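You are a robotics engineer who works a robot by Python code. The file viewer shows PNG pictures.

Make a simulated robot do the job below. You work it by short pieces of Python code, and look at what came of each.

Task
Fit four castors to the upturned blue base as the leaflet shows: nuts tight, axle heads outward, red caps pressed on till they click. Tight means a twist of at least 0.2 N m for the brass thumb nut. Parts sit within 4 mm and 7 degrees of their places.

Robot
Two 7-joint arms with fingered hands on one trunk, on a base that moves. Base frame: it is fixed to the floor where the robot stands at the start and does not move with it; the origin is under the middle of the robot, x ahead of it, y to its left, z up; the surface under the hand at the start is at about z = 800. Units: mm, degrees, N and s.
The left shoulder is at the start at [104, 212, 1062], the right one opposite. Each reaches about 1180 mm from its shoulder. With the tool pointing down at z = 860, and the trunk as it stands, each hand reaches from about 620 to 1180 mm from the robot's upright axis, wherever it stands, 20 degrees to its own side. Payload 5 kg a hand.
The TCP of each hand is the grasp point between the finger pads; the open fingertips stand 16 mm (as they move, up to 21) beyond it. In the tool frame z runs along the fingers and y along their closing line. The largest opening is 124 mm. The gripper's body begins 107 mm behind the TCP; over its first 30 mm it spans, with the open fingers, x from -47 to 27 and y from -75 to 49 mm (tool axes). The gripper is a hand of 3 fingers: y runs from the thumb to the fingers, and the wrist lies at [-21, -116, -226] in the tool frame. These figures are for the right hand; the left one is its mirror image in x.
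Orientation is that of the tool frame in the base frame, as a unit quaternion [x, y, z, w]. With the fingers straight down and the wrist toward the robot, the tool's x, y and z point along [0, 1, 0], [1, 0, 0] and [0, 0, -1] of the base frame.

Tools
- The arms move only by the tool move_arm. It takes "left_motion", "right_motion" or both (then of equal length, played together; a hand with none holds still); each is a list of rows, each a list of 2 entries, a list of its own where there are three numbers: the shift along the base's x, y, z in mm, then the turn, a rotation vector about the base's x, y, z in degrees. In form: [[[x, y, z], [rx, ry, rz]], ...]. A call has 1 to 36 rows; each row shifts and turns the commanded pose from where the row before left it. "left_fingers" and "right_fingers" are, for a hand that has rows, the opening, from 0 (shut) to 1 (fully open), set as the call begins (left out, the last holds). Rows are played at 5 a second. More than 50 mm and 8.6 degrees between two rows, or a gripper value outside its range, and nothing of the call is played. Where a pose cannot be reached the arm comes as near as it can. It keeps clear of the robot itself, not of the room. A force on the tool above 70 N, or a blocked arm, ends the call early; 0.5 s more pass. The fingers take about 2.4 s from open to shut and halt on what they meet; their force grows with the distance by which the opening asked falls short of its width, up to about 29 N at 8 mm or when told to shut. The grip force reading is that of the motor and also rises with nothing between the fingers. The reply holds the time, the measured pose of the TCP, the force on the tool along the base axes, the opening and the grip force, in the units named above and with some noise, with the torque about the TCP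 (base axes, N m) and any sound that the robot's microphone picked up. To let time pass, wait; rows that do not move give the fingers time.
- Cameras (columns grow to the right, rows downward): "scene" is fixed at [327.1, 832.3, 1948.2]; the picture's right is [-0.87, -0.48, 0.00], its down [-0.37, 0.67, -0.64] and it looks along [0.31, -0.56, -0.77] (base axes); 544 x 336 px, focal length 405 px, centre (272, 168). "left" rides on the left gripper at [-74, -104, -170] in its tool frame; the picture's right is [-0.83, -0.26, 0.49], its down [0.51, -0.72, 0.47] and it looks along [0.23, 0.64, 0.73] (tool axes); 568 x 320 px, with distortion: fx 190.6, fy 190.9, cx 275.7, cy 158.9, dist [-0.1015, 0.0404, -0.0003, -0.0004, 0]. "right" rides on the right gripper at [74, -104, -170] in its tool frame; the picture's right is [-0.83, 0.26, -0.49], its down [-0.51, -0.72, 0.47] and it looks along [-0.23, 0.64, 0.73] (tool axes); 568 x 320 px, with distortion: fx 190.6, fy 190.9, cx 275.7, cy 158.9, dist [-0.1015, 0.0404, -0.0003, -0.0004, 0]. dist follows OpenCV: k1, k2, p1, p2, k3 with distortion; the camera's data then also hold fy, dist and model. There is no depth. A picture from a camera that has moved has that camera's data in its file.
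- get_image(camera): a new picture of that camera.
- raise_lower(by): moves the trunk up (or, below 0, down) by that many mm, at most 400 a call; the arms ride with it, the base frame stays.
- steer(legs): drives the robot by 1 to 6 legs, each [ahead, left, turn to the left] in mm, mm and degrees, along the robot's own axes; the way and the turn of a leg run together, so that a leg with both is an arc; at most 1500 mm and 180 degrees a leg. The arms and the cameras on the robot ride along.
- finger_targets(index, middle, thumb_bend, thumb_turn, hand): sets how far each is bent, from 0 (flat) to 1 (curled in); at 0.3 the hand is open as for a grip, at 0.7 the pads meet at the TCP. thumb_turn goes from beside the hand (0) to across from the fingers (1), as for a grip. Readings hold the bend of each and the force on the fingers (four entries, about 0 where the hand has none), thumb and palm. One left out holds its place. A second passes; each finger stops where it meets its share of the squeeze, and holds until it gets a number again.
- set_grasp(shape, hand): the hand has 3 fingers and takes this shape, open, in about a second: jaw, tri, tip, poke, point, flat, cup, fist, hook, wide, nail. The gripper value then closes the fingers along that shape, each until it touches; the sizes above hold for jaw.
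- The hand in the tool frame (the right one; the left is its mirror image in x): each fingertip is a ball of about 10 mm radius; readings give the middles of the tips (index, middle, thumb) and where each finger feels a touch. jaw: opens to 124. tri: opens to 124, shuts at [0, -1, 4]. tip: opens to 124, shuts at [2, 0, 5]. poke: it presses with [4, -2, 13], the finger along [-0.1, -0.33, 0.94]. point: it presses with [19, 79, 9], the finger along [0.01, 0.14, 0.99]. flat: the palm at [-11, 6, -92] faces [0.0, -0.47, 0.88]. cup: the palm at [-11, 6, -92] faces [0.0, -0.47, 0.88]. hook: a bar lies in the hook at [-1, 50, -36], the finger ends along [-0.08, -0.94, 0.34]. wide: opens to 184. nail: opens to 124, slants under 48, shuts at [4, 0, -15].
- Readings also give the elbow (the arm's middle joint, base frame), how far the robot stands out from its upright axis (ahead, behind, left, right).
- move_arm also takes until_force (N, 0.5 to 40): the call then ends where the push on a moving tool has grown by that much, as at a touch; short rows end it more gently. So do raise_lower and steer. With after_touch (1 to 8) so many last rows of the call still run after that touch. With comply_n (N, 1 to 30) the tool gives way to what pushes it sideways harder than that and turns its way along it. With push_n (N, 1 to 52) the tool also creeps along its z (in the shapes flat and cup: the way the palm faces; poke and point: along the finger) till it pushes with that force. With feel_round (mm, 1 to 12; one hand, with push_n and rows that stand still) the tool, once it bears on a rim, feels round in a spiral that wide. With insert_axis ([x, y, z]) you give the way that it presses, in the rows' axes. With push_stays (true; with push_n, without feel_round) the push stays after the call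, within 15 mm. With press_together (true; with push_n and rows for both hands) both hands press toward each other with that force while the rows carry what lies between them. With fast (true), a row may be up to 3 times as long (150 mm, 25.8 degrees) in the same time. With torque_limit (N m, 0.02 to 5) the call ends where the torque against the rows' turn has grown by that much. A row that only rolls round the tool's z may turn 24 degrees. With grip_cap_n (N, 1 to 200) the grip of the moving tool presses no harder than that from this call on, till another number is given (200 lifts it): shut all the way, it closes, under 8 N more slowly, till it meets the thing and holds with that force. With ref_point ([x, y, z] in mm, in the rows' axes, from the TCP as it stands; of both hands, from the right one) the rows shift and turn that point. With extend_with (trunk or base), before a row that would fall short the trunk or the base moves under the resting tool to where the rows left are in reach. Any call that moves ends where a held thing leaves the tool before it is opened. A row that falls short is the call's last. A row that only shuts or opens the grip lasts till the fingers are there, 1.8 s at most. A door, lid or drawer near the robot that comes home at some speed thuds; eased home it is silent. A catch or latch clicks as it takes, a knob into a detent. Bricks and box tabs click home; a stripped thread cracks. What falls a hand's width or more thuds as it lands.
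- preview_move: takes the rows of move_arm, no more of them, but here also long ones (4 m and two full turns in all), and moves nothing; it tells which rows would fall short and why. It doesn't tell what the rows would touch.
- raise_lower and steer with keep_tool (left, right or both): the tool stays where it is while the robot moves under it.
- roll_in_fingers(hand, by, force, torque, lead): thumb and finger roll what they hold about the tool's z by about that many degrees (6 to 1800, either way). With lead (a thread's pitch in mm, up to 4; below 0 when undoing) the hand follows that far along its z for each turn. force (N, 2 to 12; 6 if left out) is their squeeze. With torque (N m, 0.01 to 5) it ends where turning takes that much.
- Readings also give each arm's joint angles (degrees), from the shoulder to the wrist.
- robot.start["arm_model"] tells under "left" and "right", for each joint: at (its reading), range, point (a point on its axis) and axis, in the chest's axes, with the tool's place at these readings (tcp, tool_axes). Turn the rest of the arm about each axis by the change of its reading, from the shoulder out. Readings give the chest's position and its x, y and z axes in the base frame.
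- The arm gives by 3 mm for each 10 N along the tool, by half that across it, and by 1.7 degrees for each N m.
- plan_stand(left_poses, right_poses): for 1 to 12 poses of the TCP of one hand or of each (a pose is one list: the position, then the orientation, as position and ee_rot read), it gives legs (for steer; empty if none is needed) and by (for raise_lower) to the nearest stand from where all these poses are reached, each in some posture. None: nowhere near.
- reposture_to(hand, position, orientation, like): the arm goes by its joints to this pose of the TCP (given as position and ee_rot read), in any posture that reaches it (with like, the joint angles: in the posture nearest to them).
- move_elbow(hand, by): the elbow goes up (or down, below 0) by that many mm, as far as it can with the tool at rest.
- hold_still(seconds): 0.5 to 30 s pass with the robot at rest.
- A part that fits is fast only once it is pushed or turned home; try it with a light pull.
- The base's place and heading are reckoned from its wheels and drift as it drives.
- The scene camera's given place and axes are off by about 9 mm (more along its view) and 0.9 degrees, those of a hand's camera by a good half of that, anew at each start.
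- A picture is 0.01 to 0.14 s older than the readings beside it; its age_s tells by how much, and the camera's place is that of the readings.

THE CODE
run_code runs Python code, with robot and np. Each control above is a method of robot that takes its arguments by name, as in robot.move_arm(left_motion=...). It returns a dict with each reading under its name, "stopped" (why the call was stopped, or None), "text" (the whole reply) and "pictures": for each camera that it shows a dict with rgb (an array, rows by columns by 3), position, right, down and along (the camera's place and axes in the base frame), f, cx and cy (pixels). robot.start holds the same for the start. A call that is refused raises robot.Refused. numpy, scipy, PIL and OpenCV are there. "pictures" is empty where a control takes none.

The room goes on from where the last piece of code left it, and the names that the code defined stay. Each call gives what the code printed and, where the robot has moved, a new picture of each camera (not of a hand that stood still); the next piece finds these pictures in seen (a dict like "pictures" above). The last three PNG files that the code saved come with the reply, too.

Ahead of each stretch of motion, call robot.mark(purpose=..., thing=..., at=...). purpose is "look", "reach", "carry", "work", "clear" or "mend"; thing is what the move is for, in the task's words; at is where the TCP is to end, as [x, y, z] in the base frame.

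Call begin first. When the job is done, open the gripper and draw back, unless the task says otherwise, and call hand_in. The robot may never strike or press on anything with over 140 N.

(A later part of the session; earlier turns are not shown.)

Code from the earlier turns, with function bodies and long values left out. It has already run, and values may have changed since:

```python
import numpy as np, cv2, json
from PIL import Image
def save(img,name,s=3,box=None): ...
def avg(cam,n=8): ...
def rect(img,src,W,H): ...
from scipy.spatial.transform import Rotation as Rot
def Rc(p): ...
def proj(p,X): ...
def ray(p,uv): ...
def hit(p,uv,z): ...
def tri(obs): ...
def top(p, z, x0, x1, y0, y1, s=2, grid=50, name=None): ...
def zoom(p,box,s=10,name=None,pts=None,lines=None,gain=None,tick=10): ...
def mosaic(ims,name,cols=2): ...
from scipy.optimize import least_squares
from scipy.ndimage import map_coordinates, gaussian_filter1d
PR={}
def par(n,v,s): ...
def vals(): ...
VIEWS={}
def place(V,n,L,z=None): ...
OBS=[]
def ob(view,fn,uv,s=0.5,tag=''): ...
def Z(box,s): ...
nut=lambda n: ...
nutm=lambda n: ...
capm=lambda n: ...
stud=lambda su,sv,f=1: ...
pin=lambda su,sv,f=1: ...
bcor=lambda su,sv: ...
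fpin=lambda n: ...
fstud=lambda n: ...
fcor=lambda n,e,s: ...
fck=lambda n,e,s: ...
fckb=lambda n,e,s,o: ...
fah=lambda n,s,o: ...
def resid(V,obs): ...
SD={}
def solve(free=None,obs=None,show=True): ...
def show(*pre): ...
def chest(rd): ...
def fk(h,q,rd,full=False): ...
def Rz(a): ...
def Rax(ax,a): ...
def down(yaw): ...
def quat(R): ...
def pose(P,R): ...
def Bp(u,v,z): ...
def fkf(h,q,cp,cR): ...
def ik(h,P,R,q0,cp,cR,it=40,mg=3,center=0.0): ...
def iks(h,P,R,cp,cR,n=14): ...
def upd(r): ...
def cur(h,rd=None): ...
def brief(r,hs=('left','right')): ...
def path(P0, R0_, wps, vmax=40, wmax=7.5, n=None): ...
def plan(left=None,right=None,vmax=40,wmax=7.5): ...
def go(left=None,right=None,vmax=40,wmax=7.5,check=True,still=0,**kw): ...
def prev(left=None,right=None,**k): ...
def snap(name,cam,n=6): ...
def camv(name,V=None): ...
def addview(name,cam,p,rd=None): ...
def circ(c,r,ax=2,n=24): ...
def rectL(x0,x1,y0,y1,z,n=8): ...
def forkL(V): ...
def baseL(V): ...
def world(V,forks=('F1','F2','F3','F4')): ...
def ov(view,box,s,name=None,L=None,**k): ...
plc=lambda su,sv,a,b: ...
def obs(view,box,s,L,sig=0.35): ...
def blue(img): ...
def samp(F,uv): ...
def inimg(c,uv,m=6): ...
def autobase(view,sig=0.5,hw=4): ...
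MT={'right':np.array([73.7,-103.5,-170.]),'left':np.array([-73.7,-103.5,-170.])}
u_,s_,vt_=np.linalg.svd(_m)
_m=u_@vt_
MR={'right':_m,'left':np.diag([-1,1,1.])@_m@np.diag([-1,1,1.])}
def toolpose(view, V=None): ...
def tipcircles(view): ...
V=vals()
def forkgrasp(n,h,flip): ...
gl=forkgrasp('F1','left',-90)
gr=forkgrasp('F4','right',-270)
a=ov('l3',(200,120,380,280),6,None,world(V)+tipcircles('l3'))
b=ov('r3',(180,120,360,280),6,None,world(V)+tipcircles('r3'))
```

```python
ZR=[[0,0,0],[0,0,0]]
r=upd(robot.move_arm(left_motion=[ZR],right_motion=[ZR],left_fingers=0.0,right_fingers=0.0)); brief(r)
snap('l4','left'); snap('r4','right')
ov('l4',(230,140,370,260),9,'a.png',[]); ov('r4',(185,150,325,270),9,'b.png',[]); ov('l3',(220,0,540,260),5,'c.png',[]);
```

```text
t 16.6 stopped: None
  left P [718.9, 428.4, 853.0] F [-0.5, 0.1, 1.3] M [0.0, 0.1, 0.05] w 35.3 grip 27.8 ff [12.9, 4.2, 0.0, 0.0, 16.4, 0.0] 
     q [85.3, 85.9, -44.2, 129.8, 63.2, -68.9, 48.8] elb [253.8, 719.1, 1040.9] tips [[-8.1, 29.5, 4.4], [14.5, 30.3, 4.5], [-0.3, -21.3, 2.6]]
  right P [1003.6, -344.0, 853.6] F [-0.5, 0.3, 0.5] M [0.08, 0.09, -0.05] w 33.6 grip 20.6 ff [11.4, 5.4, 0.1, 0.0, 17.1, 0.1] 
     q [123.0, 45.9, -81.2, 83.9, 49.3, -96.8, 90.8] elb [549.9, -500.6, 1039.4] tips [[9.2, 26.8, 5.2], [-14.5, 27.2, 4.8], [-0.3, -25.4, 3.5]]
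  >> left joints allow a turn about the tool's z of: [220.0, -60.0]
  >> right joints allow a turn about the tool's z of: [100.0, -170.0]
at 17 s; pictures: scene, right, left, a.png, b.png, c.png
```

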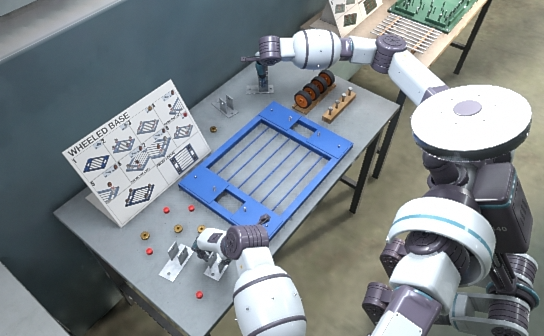

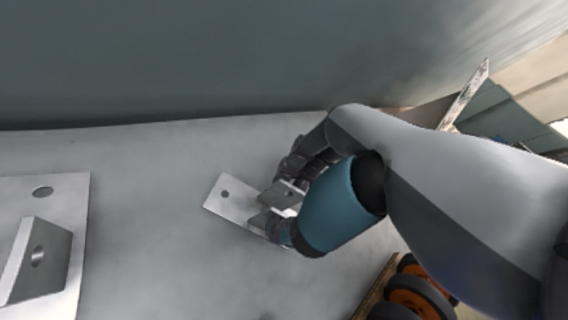

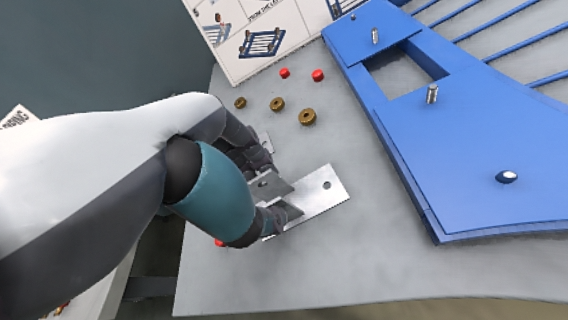

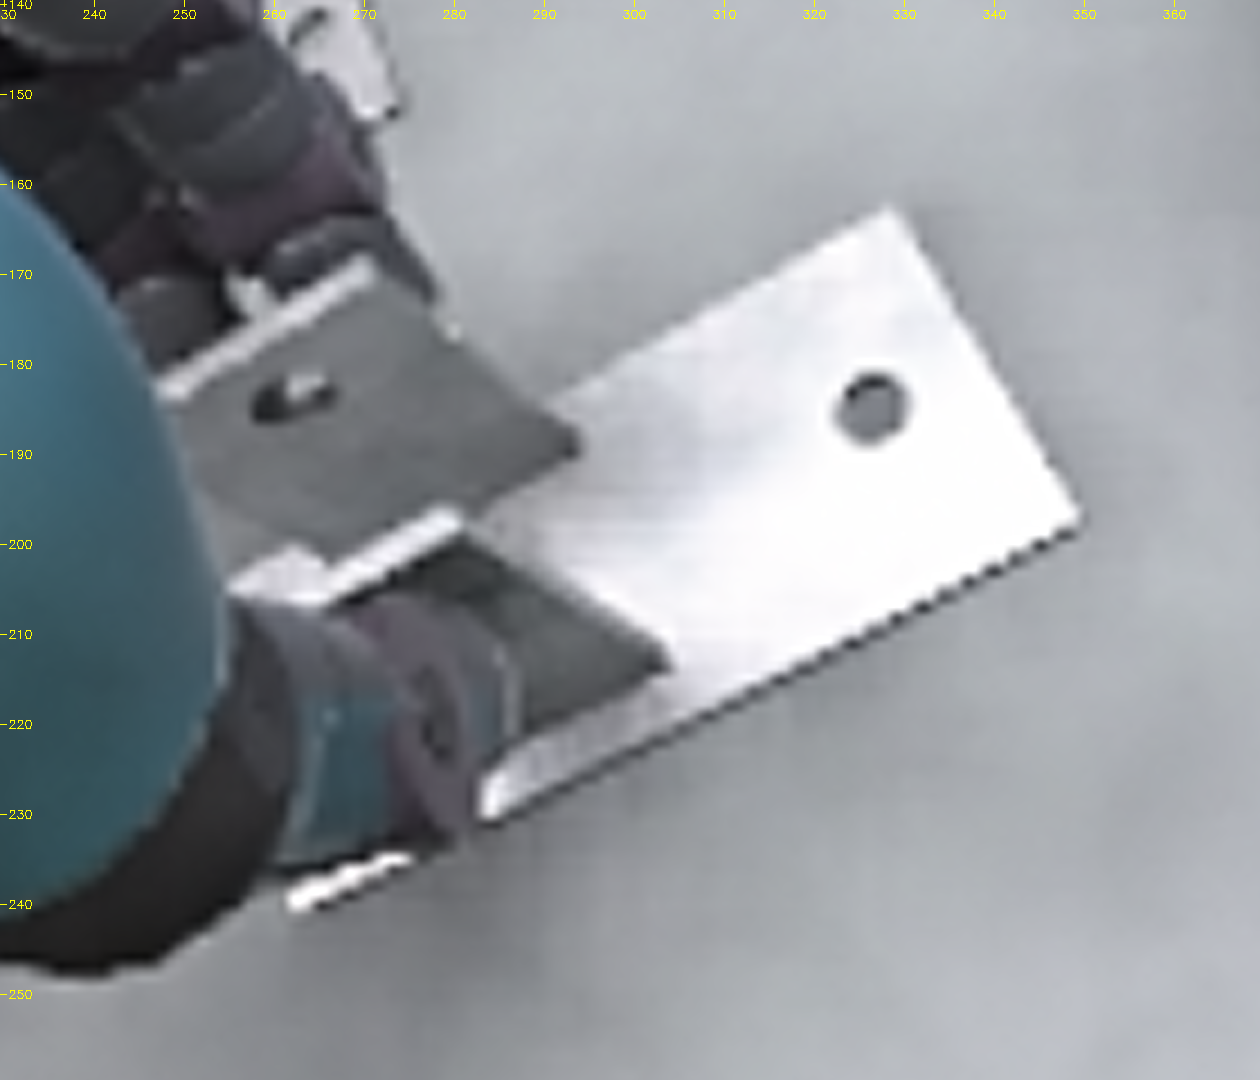

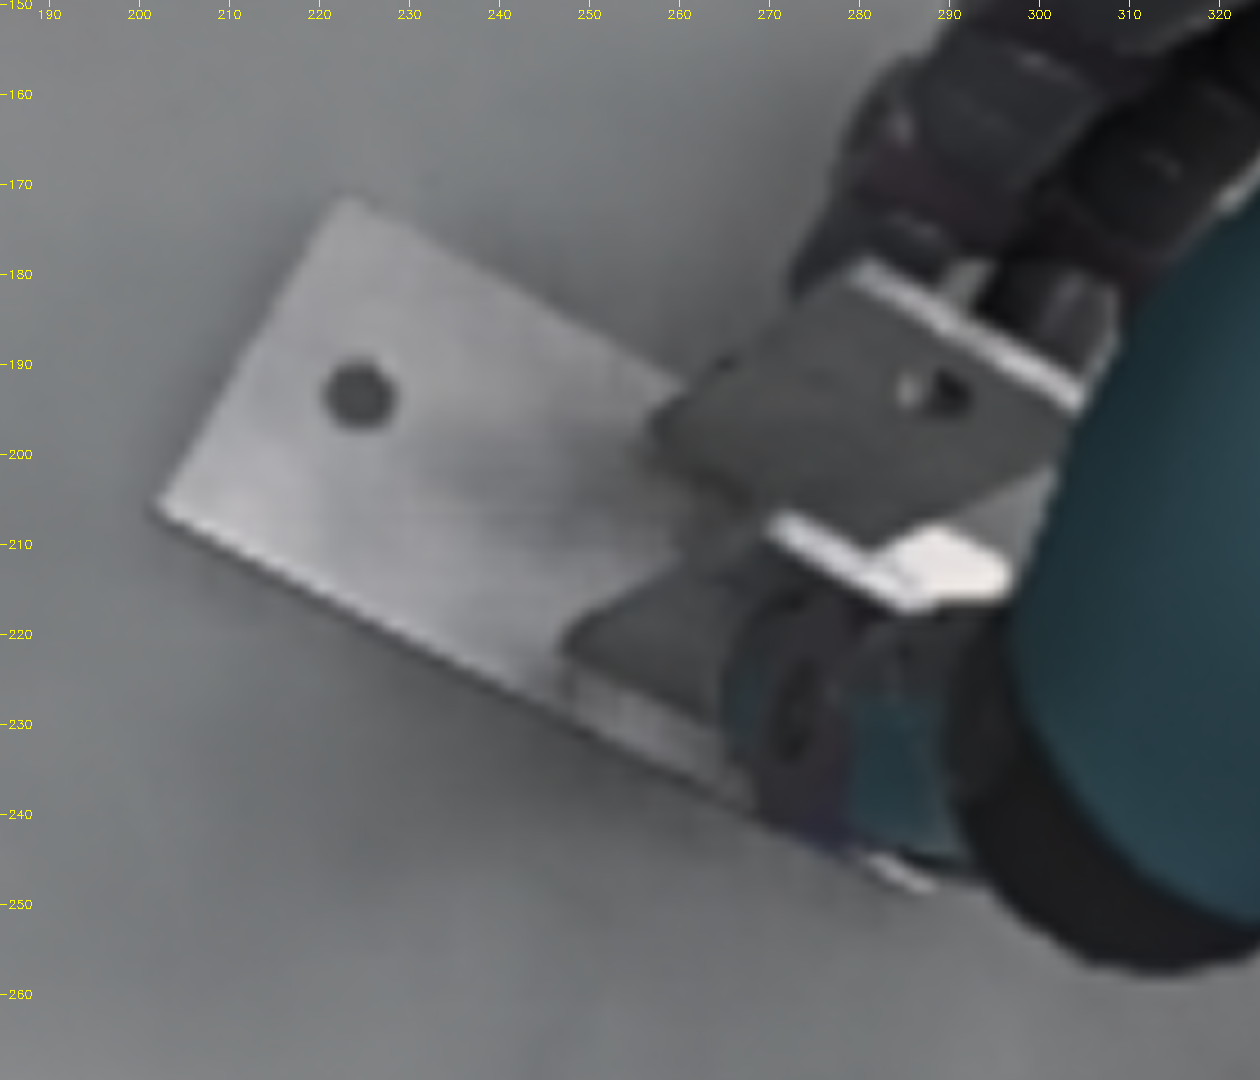

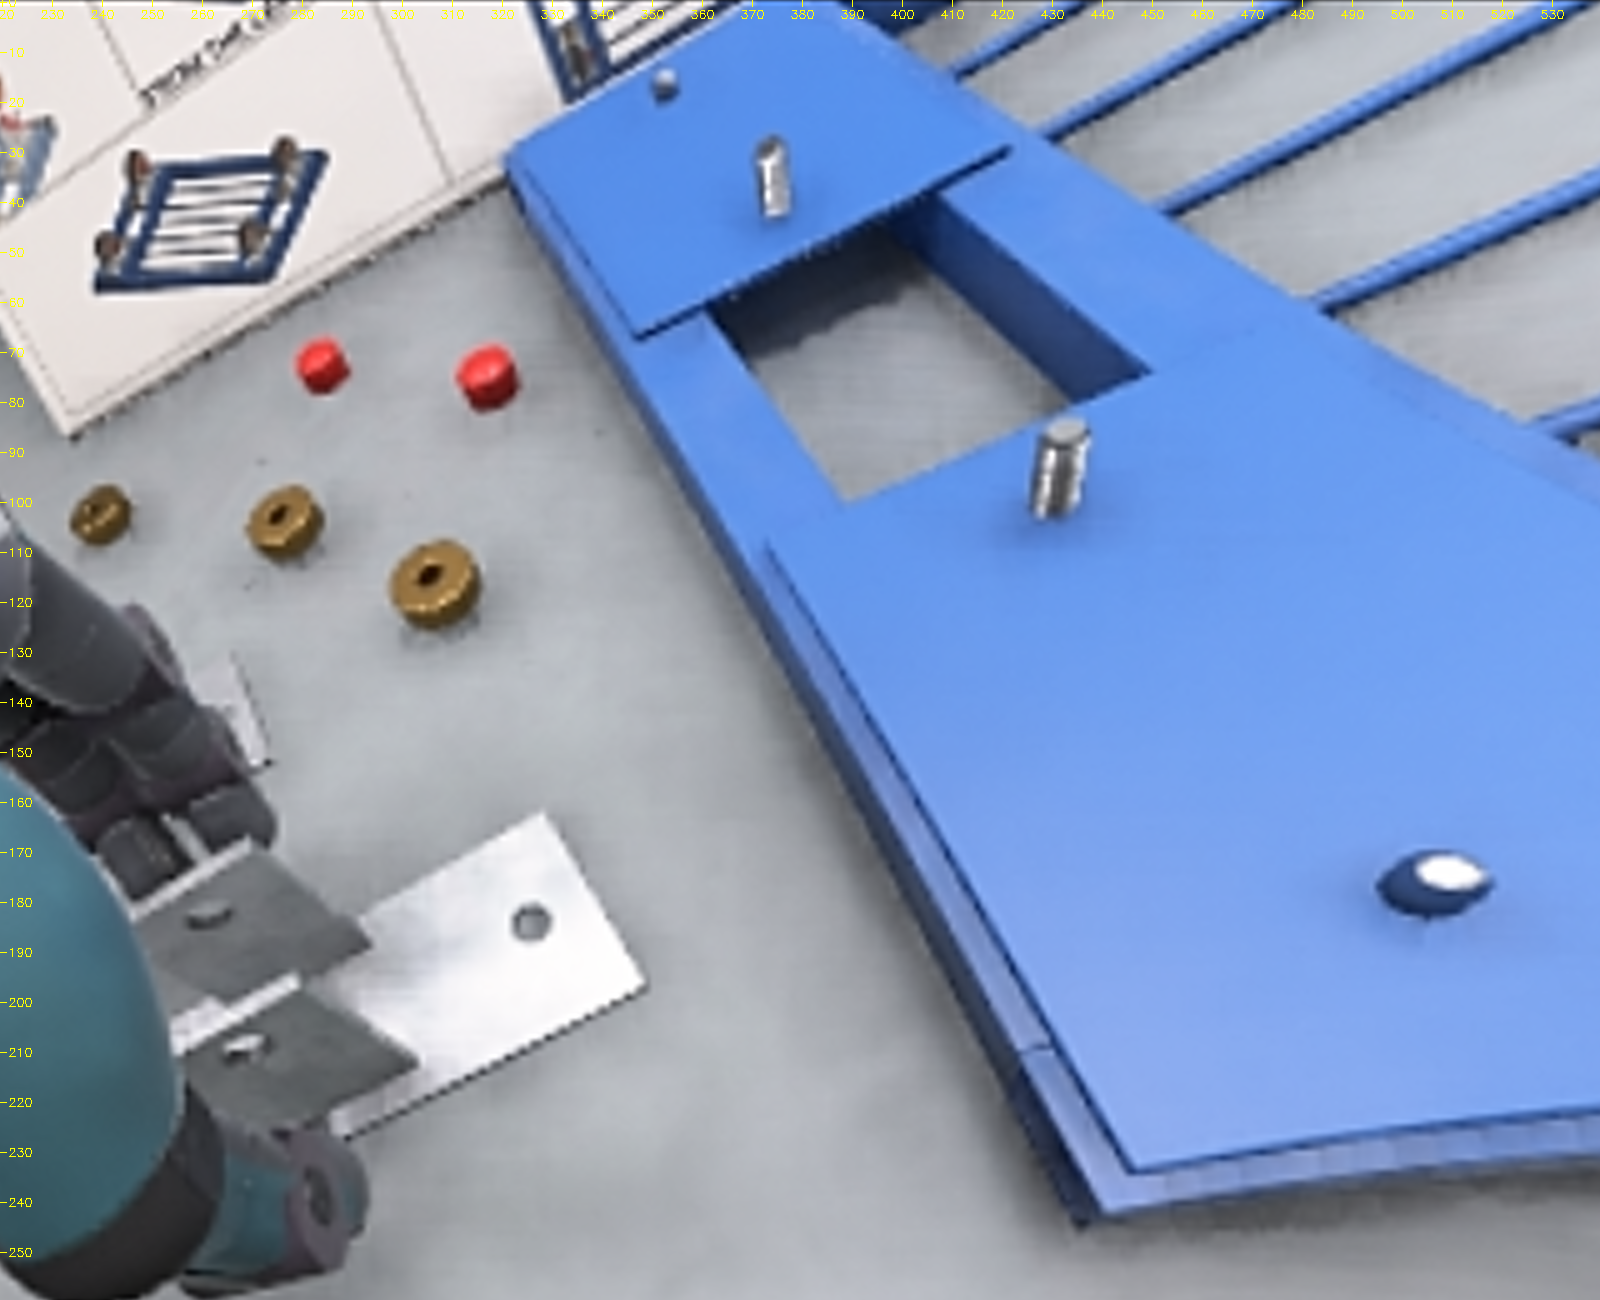

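```python
obs('l3',(220,0),5,[(bcor(1,1),(503,155),'bc'),(bcor(-1,1),(1105,1213),'bc'),(plc(-1,1,1,1),(1134,1168),'pl'),(plc(1,1,0,1),(637,335),'pl'),(plc(1,1,0,0),(1012,146),'pl'),
 (pin(1,1,.5),(665,86),'pin'),(stud(1,1,.5),(772,178),'stud'),(stud(-1,1,1),(1066,433),'stud'),(stud(-1,1,0),(1053,505),'stud'),(pin(-1,1,1),(1451,873),'pin'),(pin(-1,1,0),(1421,889),'pin'),
 (nutm('N1'),(436,585),'N1'),(nut('N1'),(429,576),'N1'),(nutm('N2'),(286,524),'N2'),(nut('N2'),(279,515),'N2'),(nutm('N3'),(101,516),'N3'),(capm('C1'),(489,378),'C1'),(capm('C2'),(322,367),'C2'),
 (fstud('F1'),(531,922),'F1s'),(fcor('F1',-1,-1),(543,811),'F1c'),(fcor('F1',-1,1),(648,985),'F1c'),(fckb('F1',-1,1,1),(421,1062),'F1b'),(fckb('F1',-1,-1,0),(374,943),'F1b'),(fck('F1',-1,-1),(252,841),'F1k'),(fck('F1',-1,1),(296,980),'F1k'),
 (lambda V:place(V,'B',[-V['BU'],V['BV'],0]),(1080,1228),'bb')],0.4)
obs('r3',(180,120),6,[(fstud('F4'),(271,440),'F4s'),(fcor('F4',-1,1),(257,305),'F4c'),(fcor('F4',-1,-1),(137,516),'F4c'),(fck('F4',-1,1),(605,346),'F4k'),(fck('F4',-1,-1),(551,512),'F4k')],0.5)
PR['FT'][1:]=[3,0.5]
EXTRA=[]  # fn(V)->residuals
def gripc(view,n,y): 
    def f(V):
        P,R=toolpose(view,V); return [((R.T@(place(V,n,[0,0,40])[0]-P))[1]-y)/1.2]
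    return f
EXTRA+=[gripc('l3','F1',4.8),gripc('r3','F4',1.5)]
def solve(free=None,obs=None,show=True,extra=None):
    if obs is None: obs=OBS; extra=EXTRA
    extra=extra or []
    names=[k for k in PR if (free is None or free(k))]
    V=vals(); m=np.array([PR[k][1] for k in names]); sg=np.array([PR[k][2] for k in names])
    def f(x):
        V.update(zip(names,x)); r=np.concatenate(resid(V,obs)+[np.ravel(e(V)) for e in extra])
        r=np.sign(r)*np.sqrt(2*4*(np.sqrt(1+r*r/4)-1))
        return np.concatenate([r,(x-m)/sg])
    s=least_squares(f,[V[k] for k in names],x_scale='jac',max_nfev=12,ftol=1e-5)
    C=np.linalg.inv(s.jac.T@s.jac)
    for k,x,d in zip(names,s.x,np.sqrt(np.diag(C))): PR[k][0]=x; SD[k]=d
    if show:
        print('cost',round(s.cost,1),'n',len(s.fun)-len(names),'extra',[np.round(e(vals()),1).tolist() for e in extra])
        for o,r in zip(obs,resid(vals(),obs)):
            if np.sqrt(np.mean(r**2))>2.2: print('big',o[0],o[5],(r*o[4])[:4])
solve(); show()
V=vals(); ya=V['B_a']; U=Rz(ya)[:,0]; Vv=Rz(ya)[:,1]
def forkgoal(su,sv,dz=0,V=None):
    V=V or vals(); mid=(V['SU']+V['PU'])/2+(V['FS']-V['FP'])/2
    return place(V,'B',[su*mid,sv*V['SV'],V['BH']+V['PT']+dz])[0],Rz(V['B_a']+(0 if su>0 else 180))
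def inhand(view,Pw,Rw):
    P,R=toolpose(view); return R.T@(Pw-P),R.T@Rw
def toolfor(G,Pw,Rw):
    R=Rw@G[1].T; return Pw-R@G[0],R
GL=inhand('l3',place(V,'F1',[0,0,0])[0],Rz(V['F1_a'])); GR=inhand('r3',place(V,'F4',[0,0,0])[0],Rz(V['F4_a']))
tl=toolfor(GL,*forkgoal(1,1,36)); tr=toolfor(GR,*forkgoal(1,-1,36)); print(GL[0],GR[0],tl[0],tr[0])
Pl,Rl=cur('left'); Pr,Rr=cur('right')
WL=[(Pl+[0,0,40],Rl),(Pl+[20,-25,100],Rz(-15)@Rl),(tl[0]+[-25,25,30],Rz(14)@tl[1]),tl]
WR=[(Pr+[0,0,40],Rr),(Pr+[-10,15,100],Rz(22)@Rr),(tr[0]+[15,-10,30],Rz(-18)@tr[1]),tr]
prev(left=WL,right=WR)
```

```text
cost 113.5 n 643 extra [[-0.7], [0.3]]
big l0 F1c [-0.76 -3.61]
big l2 F1k [-1.05 -0.6 ]
scene_t0=4.78±4.19; scene_r0=0.59±0.14; scene_t1=1.25±4.17; scene_r1=-0.44±0.16; scene_t2=-0.46±4.41; scene_r2=-0.11±0.13; left_t0=-0.81±2.16; left_r0=0.56±0.08; left_t1=-0.82±1.92; left_r1=-0.56±0.11; left_t2=4.63±2.12; left_r2=-0.26±0.08; right_t0=-1.30±1.82; right_r0=0.14±0.10; right_t1=-6.84±1.54; right_r1=-0.32±0.12; right_t2=1.70±2.07; right_r2=-0.05±0.09; zt=808.53±2.81; B_x=772.27±0.90; B_y=16.23±1.45; B_a=-9.30±0.09; F1_x=721.90±1.17; F1_y=430.74±2.26; F1_a=91.77±0.19; F2_x=836.83±1.27; F2_y=466.04±2.32; F2_a=-87.77±0.37; F3_x=1068.14±1.13; F3_y=-162.28±1.18; F3_a=160.89±0.17; F4_x=1002.77±1.03; F4_y=-347.54±0.97; F4_a=212.71±0.24; BU=189.93±0.45; BV=268.80±0.67; BH=22.74±0.66; PT=3.97±0.46; SU=67.18±0.27; SV=213.96±0.60; PU=157.08±0.40; SH=19.34±0.51; PH=7.84±0.51; FT=2.51±0.44; FW=25.78±0.15; FP=32.07±0.32; FS=57.82±0.30; FE1=42.84±0.28; FE2=73.57±0.29; CW=19.72±0.11; CH=61.64±0.54; CO=18.57±0.17; CT=3.04±0.28; AH=48.70±0.76; NH=11.41±0.89; KH=8.68±1.94; N1_x=834.45±1.26; N1_y=354.04±2.10; N2_x=901.65±1.43; N2_y=388.47±2.19; N3_x=978.88±1.76; N3_y=459.52±2.40; N4_x=1050.74±1.70; N4_y=-35.38±1.71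; C1_x=911.85±1.47; C1_y=303.17±2.04; C2_x=979.92±1.68; C2_y=349.59±2.13; C3_x=932.24±2.30; C3_y=494.54±2.87; C4_x=716.82±2.05; C4_y=534.04±2.87; od_x=-1.02±0.64; od_y=0.02±1.11; od_a=-0.04±0.06; PLU0=44.58±0.59; PLU1=185.40±0.49; PLV0=164.76±0.68; PLV1=263.49±0.70; BSP=50.05±0.12; BZ=1.49±0.74; IU=162.00±8.00; IV=160.00±8.00
[ 2.33  3.9  43.03] [-3.68  1.8  45.05] [928.48 211.49 914.26] [ 857.35 -216.39  916.31]
22 rows; every row is in reach
left fingertips at the last pose, as now bent (base frame): [[915.0, 184.0, 908.0], [938.0, 179.0, 909.0], [931.0, 233.0, 910.0]]
right fingertips at the last pose, as now bent (base frame): [[852.0, -191.0, 910.0], [876.0, -194.0, 911.0], [853.0, -243.0, 912.0]]
at 17 s; pictures: scene
```

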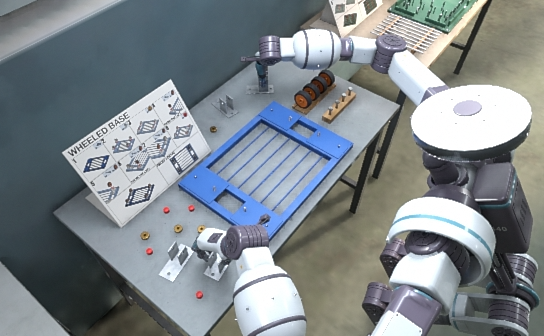

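```python
tl=toolfor(GL,*forkgoal(1,1,80)); tr=toolfor(GR,*forkgoal(1,-1,80))
WL=[(Pl+[0,0,40],Rl),(Pl+[20,-25,100],Rz(-15)@Rl),tl]
WR=[(Pr+[0,0,40],Rr),(Pr+[-10,15,100],Rz(22)@Rr),tr]
robot.mark(purpose='carry',thing='castor fork',at=toolfor(GL,*forkgoal(1,1,0))[0].tolist())
r=go(left=WL,right=WR)
snap('l5','left'); snap('r5','right')
ov('l5',(230,60,500,300),5,'a.png',[]); ov('r5',(60,60,330,300),5,'b.png',[]);
```

```text
t 21.7 stopped: None
  left P [928.9, 211.0, 955.7] F [0.5, 0.2, -3.3] M [0.01, -0.05, 0.0] w 33.0 grip 28.7 ff [16.2, 6.6, 0.0, 0.0, 28.9, 0.1] 
     q [114.0, 33.0, -47.8, 71.4, 101.4, -101.5, -58.1] elb [601.3, 479.8, 988.1] tips [[-8.5, 27.9, 5.0], [15.3, 29.2, 3.6], [0.2, -21.0, 2.7]]
  right P [857.0, -219.6, 961.0] F [-0.5, -0.1, -3.4] M [0.01, 0.01, -0.01] w 31.3 grip 28.9 ff [15.9, 8.0, 0.0, 0.0, 29.1, 0.1] 
     q [122.1, 54.7, -67.1, 91.3, 113.1, -81.5, -42.7] elb [499.5, -555.0, 1044.6] tips [[8.3, 25.7, 5.6], [-15.8, 27.0, 4.4], [0.8, -22.0, 3.0]]
  >> left joints allow a turn about the tool's z of: [100.0, -240.0]
  >> right joints allow a turn about the tool's z of: [220.0, -130.0]
at 22 s; pictures: scene, right, left, a.png, b.png
```

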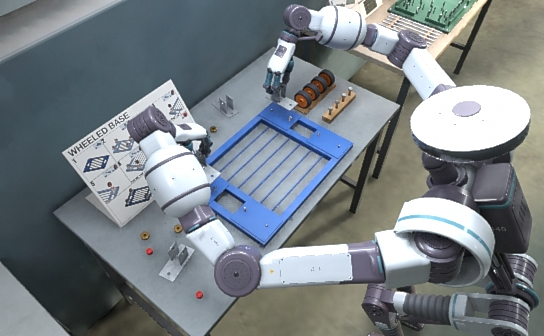

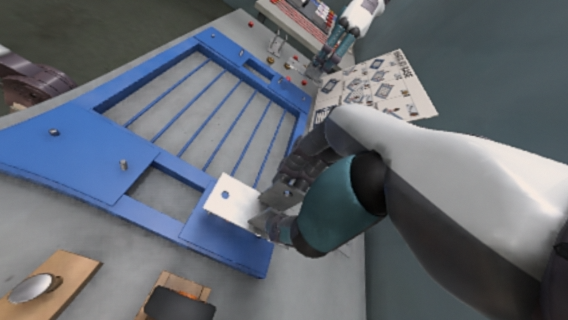

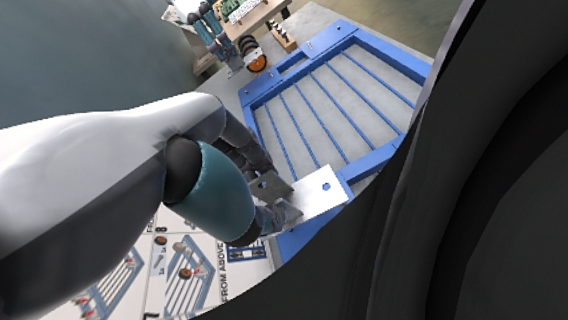

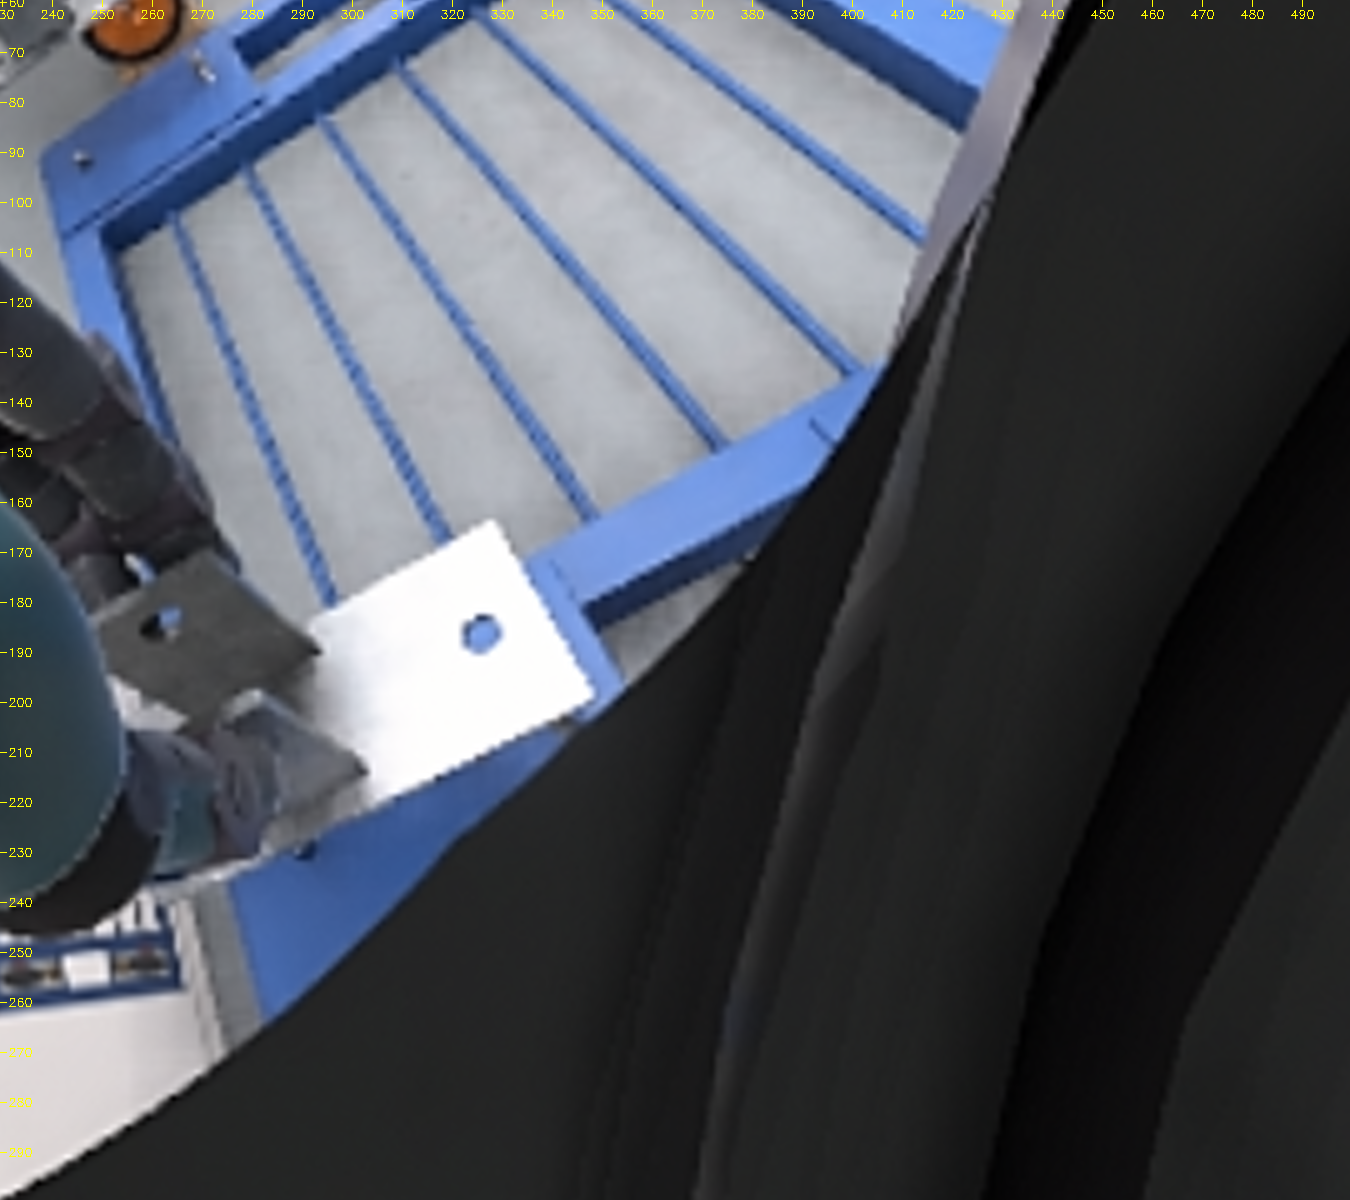

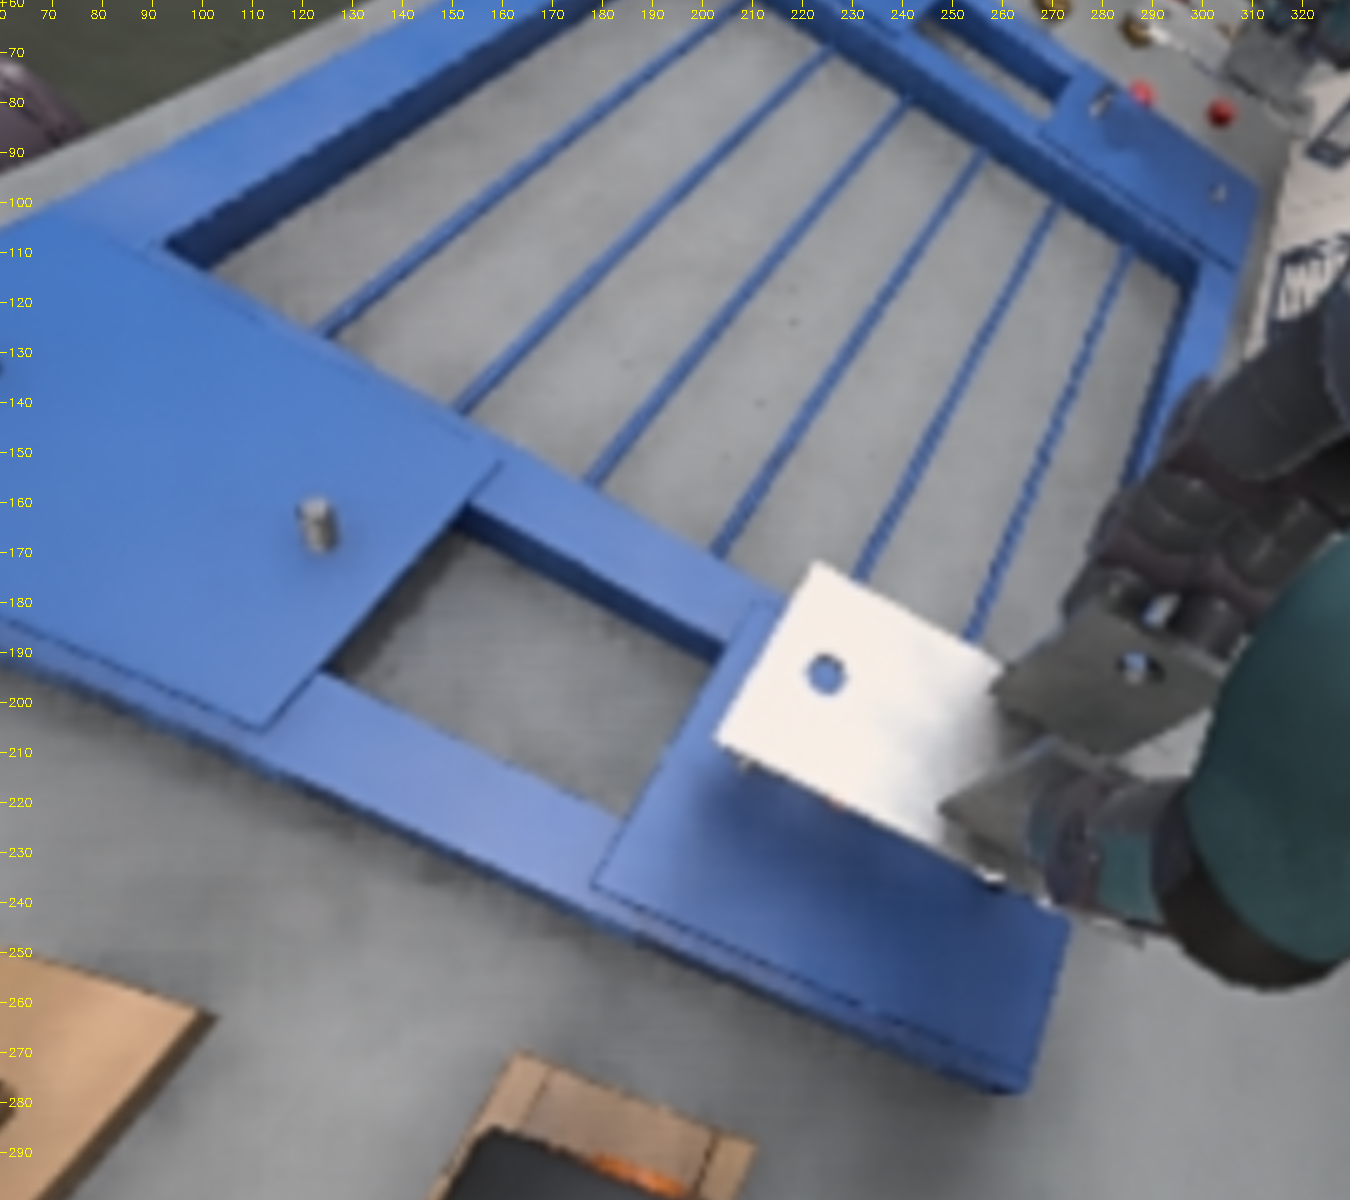

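```python
par('WV2',243,8)
def autoedges(view,sig=0.4,hw=4):
    V=vals(); c=camv(view); img=c['rgb'].astype(float); lum=img.mean(2); D=img[...,2]-img[...,0]; t=np.linspace(-hw,hw,8*hw+1)
    OBS[:]=[o for o in OBS if not(o[0]==view and o[5]=='edge2')]
    loc=Rz(-V['B_a'])@(c['position']-np.array([V['B_x'],V['B_y'],V['zt']])); n=0
    for key,ax,S in (('IU',0,np.linspace(-130,130,8)),('IV',1,np.array([-150,-110,-90,-60,-40,-10,10,40,60,90,110,150.])),('WV2',1,np.array([-25,0,25.]))):
        for sg in (1,-1):
            if sg*loc[ax]<V[key]+10: continue   # the camera must be on the solid side
            def mk(S,d=0,o=0,ax=ax,sg=sg,key=key):
                if ax==0: return lambda V:place(V,'B',np.stack([0*S+sg*(V[key]-o),S+d,0*S+V['BH']],1))
                return lambda V:place(V,'B',np.stack([S+d,0*S+sg*(V[key]-o),0*S+V['BH']],1))
            uv=proj(c,mk(S)(V)); tg=proj(c,mk(S,2)(V))-uv; tg/=np.linalg.norm(tg,axis=1)[:,None]+1e-9; nm=tg[:,::-1]*[1,-1]
            nm*=np.sign(((proj(c,mk(S,0,2)(V))-uv)*nm).sum(1))[:,None]
            ok=inimg(c,uv,8); meas=uv.copy()
            for i in np.where(ok)[0]:
                G=uv[i]+t[None,:,None]*nm[i]+np.linspace(-2,2,5)[:,None,None]*tg[i]
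                d=samp(D,G).mean(0); l=samp(lum,G).mean(0)
                if d[0]<60 or d[-1]>30 or l[-1]<90 or l[-1]>215: ok[i]=False; continue
                f=np.clip((d-d[-1])/(d[0]-d[-1]),0,1); meas[i]=uv[i]+nm[i]*(-hw+np.trapezoid(f,t))
            if ok.sum(): OBS.append([view,mk(S[ok]),meas[ok],nm[ok],sig,'edge2']); n+=ok.sum()
    return int(n)
obs('l5',(230,60),5,[(pin(1,-1,.5),(84,159),'pin'),(stud(1,-1,.5),(203,70),'stud'),(plc(1,-1,0,0),(266,100),'pl'),(plc(1,-1,1,0),(62,236),'pl'),(plc(-1,1,0,0),(812,423),'pl')],0.5)
obs('r5',(60,60),5,[(stud(-1,-1,1),(316,513),'stud'),(stud(-1,-1,0),(323,539),'stud'),(plc(-1,-1,0,0),(502,460),'pl'),(plc(-1,-1,0,1),(262,723),'pl'),(plc(1,-1,0,1),(593,884),'pl'),(plc(1,-1,0,0),(757,599),'pl'),(bcor(1,-1),(1028,1093),'bc'),(pin(1,1,.5),(1219,191),'pin'),(stud(1,1,.5),(1101,103),'stud'),(capm('C1'),(1141,95),'C1'),(capm('C2'),(1221,114),'C2')],0.5)
PR['IV'][0]=160
allv=('l0','r0','l1','r1','l2','s2','l3','l5','r5')
for rep in range(2):
    print([(int(autobase(v)),autoedges(v)) for v in allv]); solve(show=rep)
show()
ov('l5',(240,150,360,245),10,'a.png',[]); ov('r5',(190,160,310,255),10,'b.png',[]); ov('r5',(0,0,340,320),4,'c.png');
```

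```text
[(54, 9), (56, 15), (28, 3), (50, 12), (19, 7), (58, 13), (2, 3), (60, 4), (64, 9)]
[(54, 10), (56, 14), (28, 9), (50, 12), (19, 10), (58, 13), (2, 9), (59, 4), (65, 9)]
cost 147.9 n 891 extra [[0.4], [1.2]]
big l0 F1c [-0.77 -3.59]
big l2 F1k [-1.06 -0.56]
scene_t0=-0.03±3.56; scene_r0=0.60±0.13; scene_t1=0.91±3.72; scene_r1=-0.59±0.14; scene_t2=-1.24±2.93; scene_r2=-0.13±0.11; left_t0=-1.25±1.41; left_r0=0.51±0.06; left_t1=-1.20±1.36; left_r1=-0.60±0.07; left_t2=5.80±1.96; left_r2=-0.33±0.06; right_t0=-0.34±1.41; right_r0=0.27±0.07; right_t1=-7.78±1.36; right_r1=-0.26±0.08; right_t2=2.48±1.96; right_r2=-0.13±0.07; zt=808.03±2.71; B_x=772.81±0.34; B_y=15.58±0.35; B_a=-9.37±0.06; F1_x=723.22±0.60; F1_y=430.77±0.63; F1_a=91.71±0.18; F2_x=838.30±0.72; F2_y=465.95±0.70; F2_a=-87.83±0.36; F3_x=1068.82±0.51; F3_y=-163.21±0.44; F3_a=160.80±0.15; F4_x=1002.98±0.49; F4_y=-348.73±0.55; F4_a=212.61±0.23; BU=189.80±0.26; BV=269.39±0.31; BH=23.14±0.60; PT=3.54±0.35; SU=67.06±0.21; SV=214.51±0.28; PU=156.95±0.26; SH=19.41±0.47; PH=8.12±0.48; FT=2.46±0.44; FW=25.82±0.14; FP=32.21±0.31; FS=57.90±0.27; FE1=42.94±0.26; FE2=73.69±0.23; CW=19.76±0.10; CH=61.66±0.53; CO=18.57±0.16; CT=2.96±0.28; AH=48.52±0.74; NH=11.41±0.88; KH=10.03±1.66; N1_x=835.73±0.81; N1_y=353.84±0.61; N2_x=903.02±1.00; N2_y=388.19±0.70; N3_x=980.41±1.32; N3_y=459.15±0.92; N4_x=1051.53±1.39; N4_y=-36.24±1.08; C1_x=912.43±0.95; C1_y=302.99±0.66; C2_x=980.49±1.10; C2_y=349.14±0.73; C3_x=933.28±1.96; C3_y=494.59±1.73; C4_x=718.06±1.72; C4_y=534.39±1.62; od_x=-1.38±0.58; od_y=-0.45±0.92; od_a=-0.03±0.06; PLU0=45.37±0.30; PLU1=185.23±0.33; PLV0=165.26±0.39; PLV1=263.99±0.34; BSP=50.00±0.08; BZ=1.89±0.66; IU=165.34±0.39; IV=157.44±0.27; WV2=244.74±0.32
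at 22 s; pictures: a.png, b.png, c.png
```

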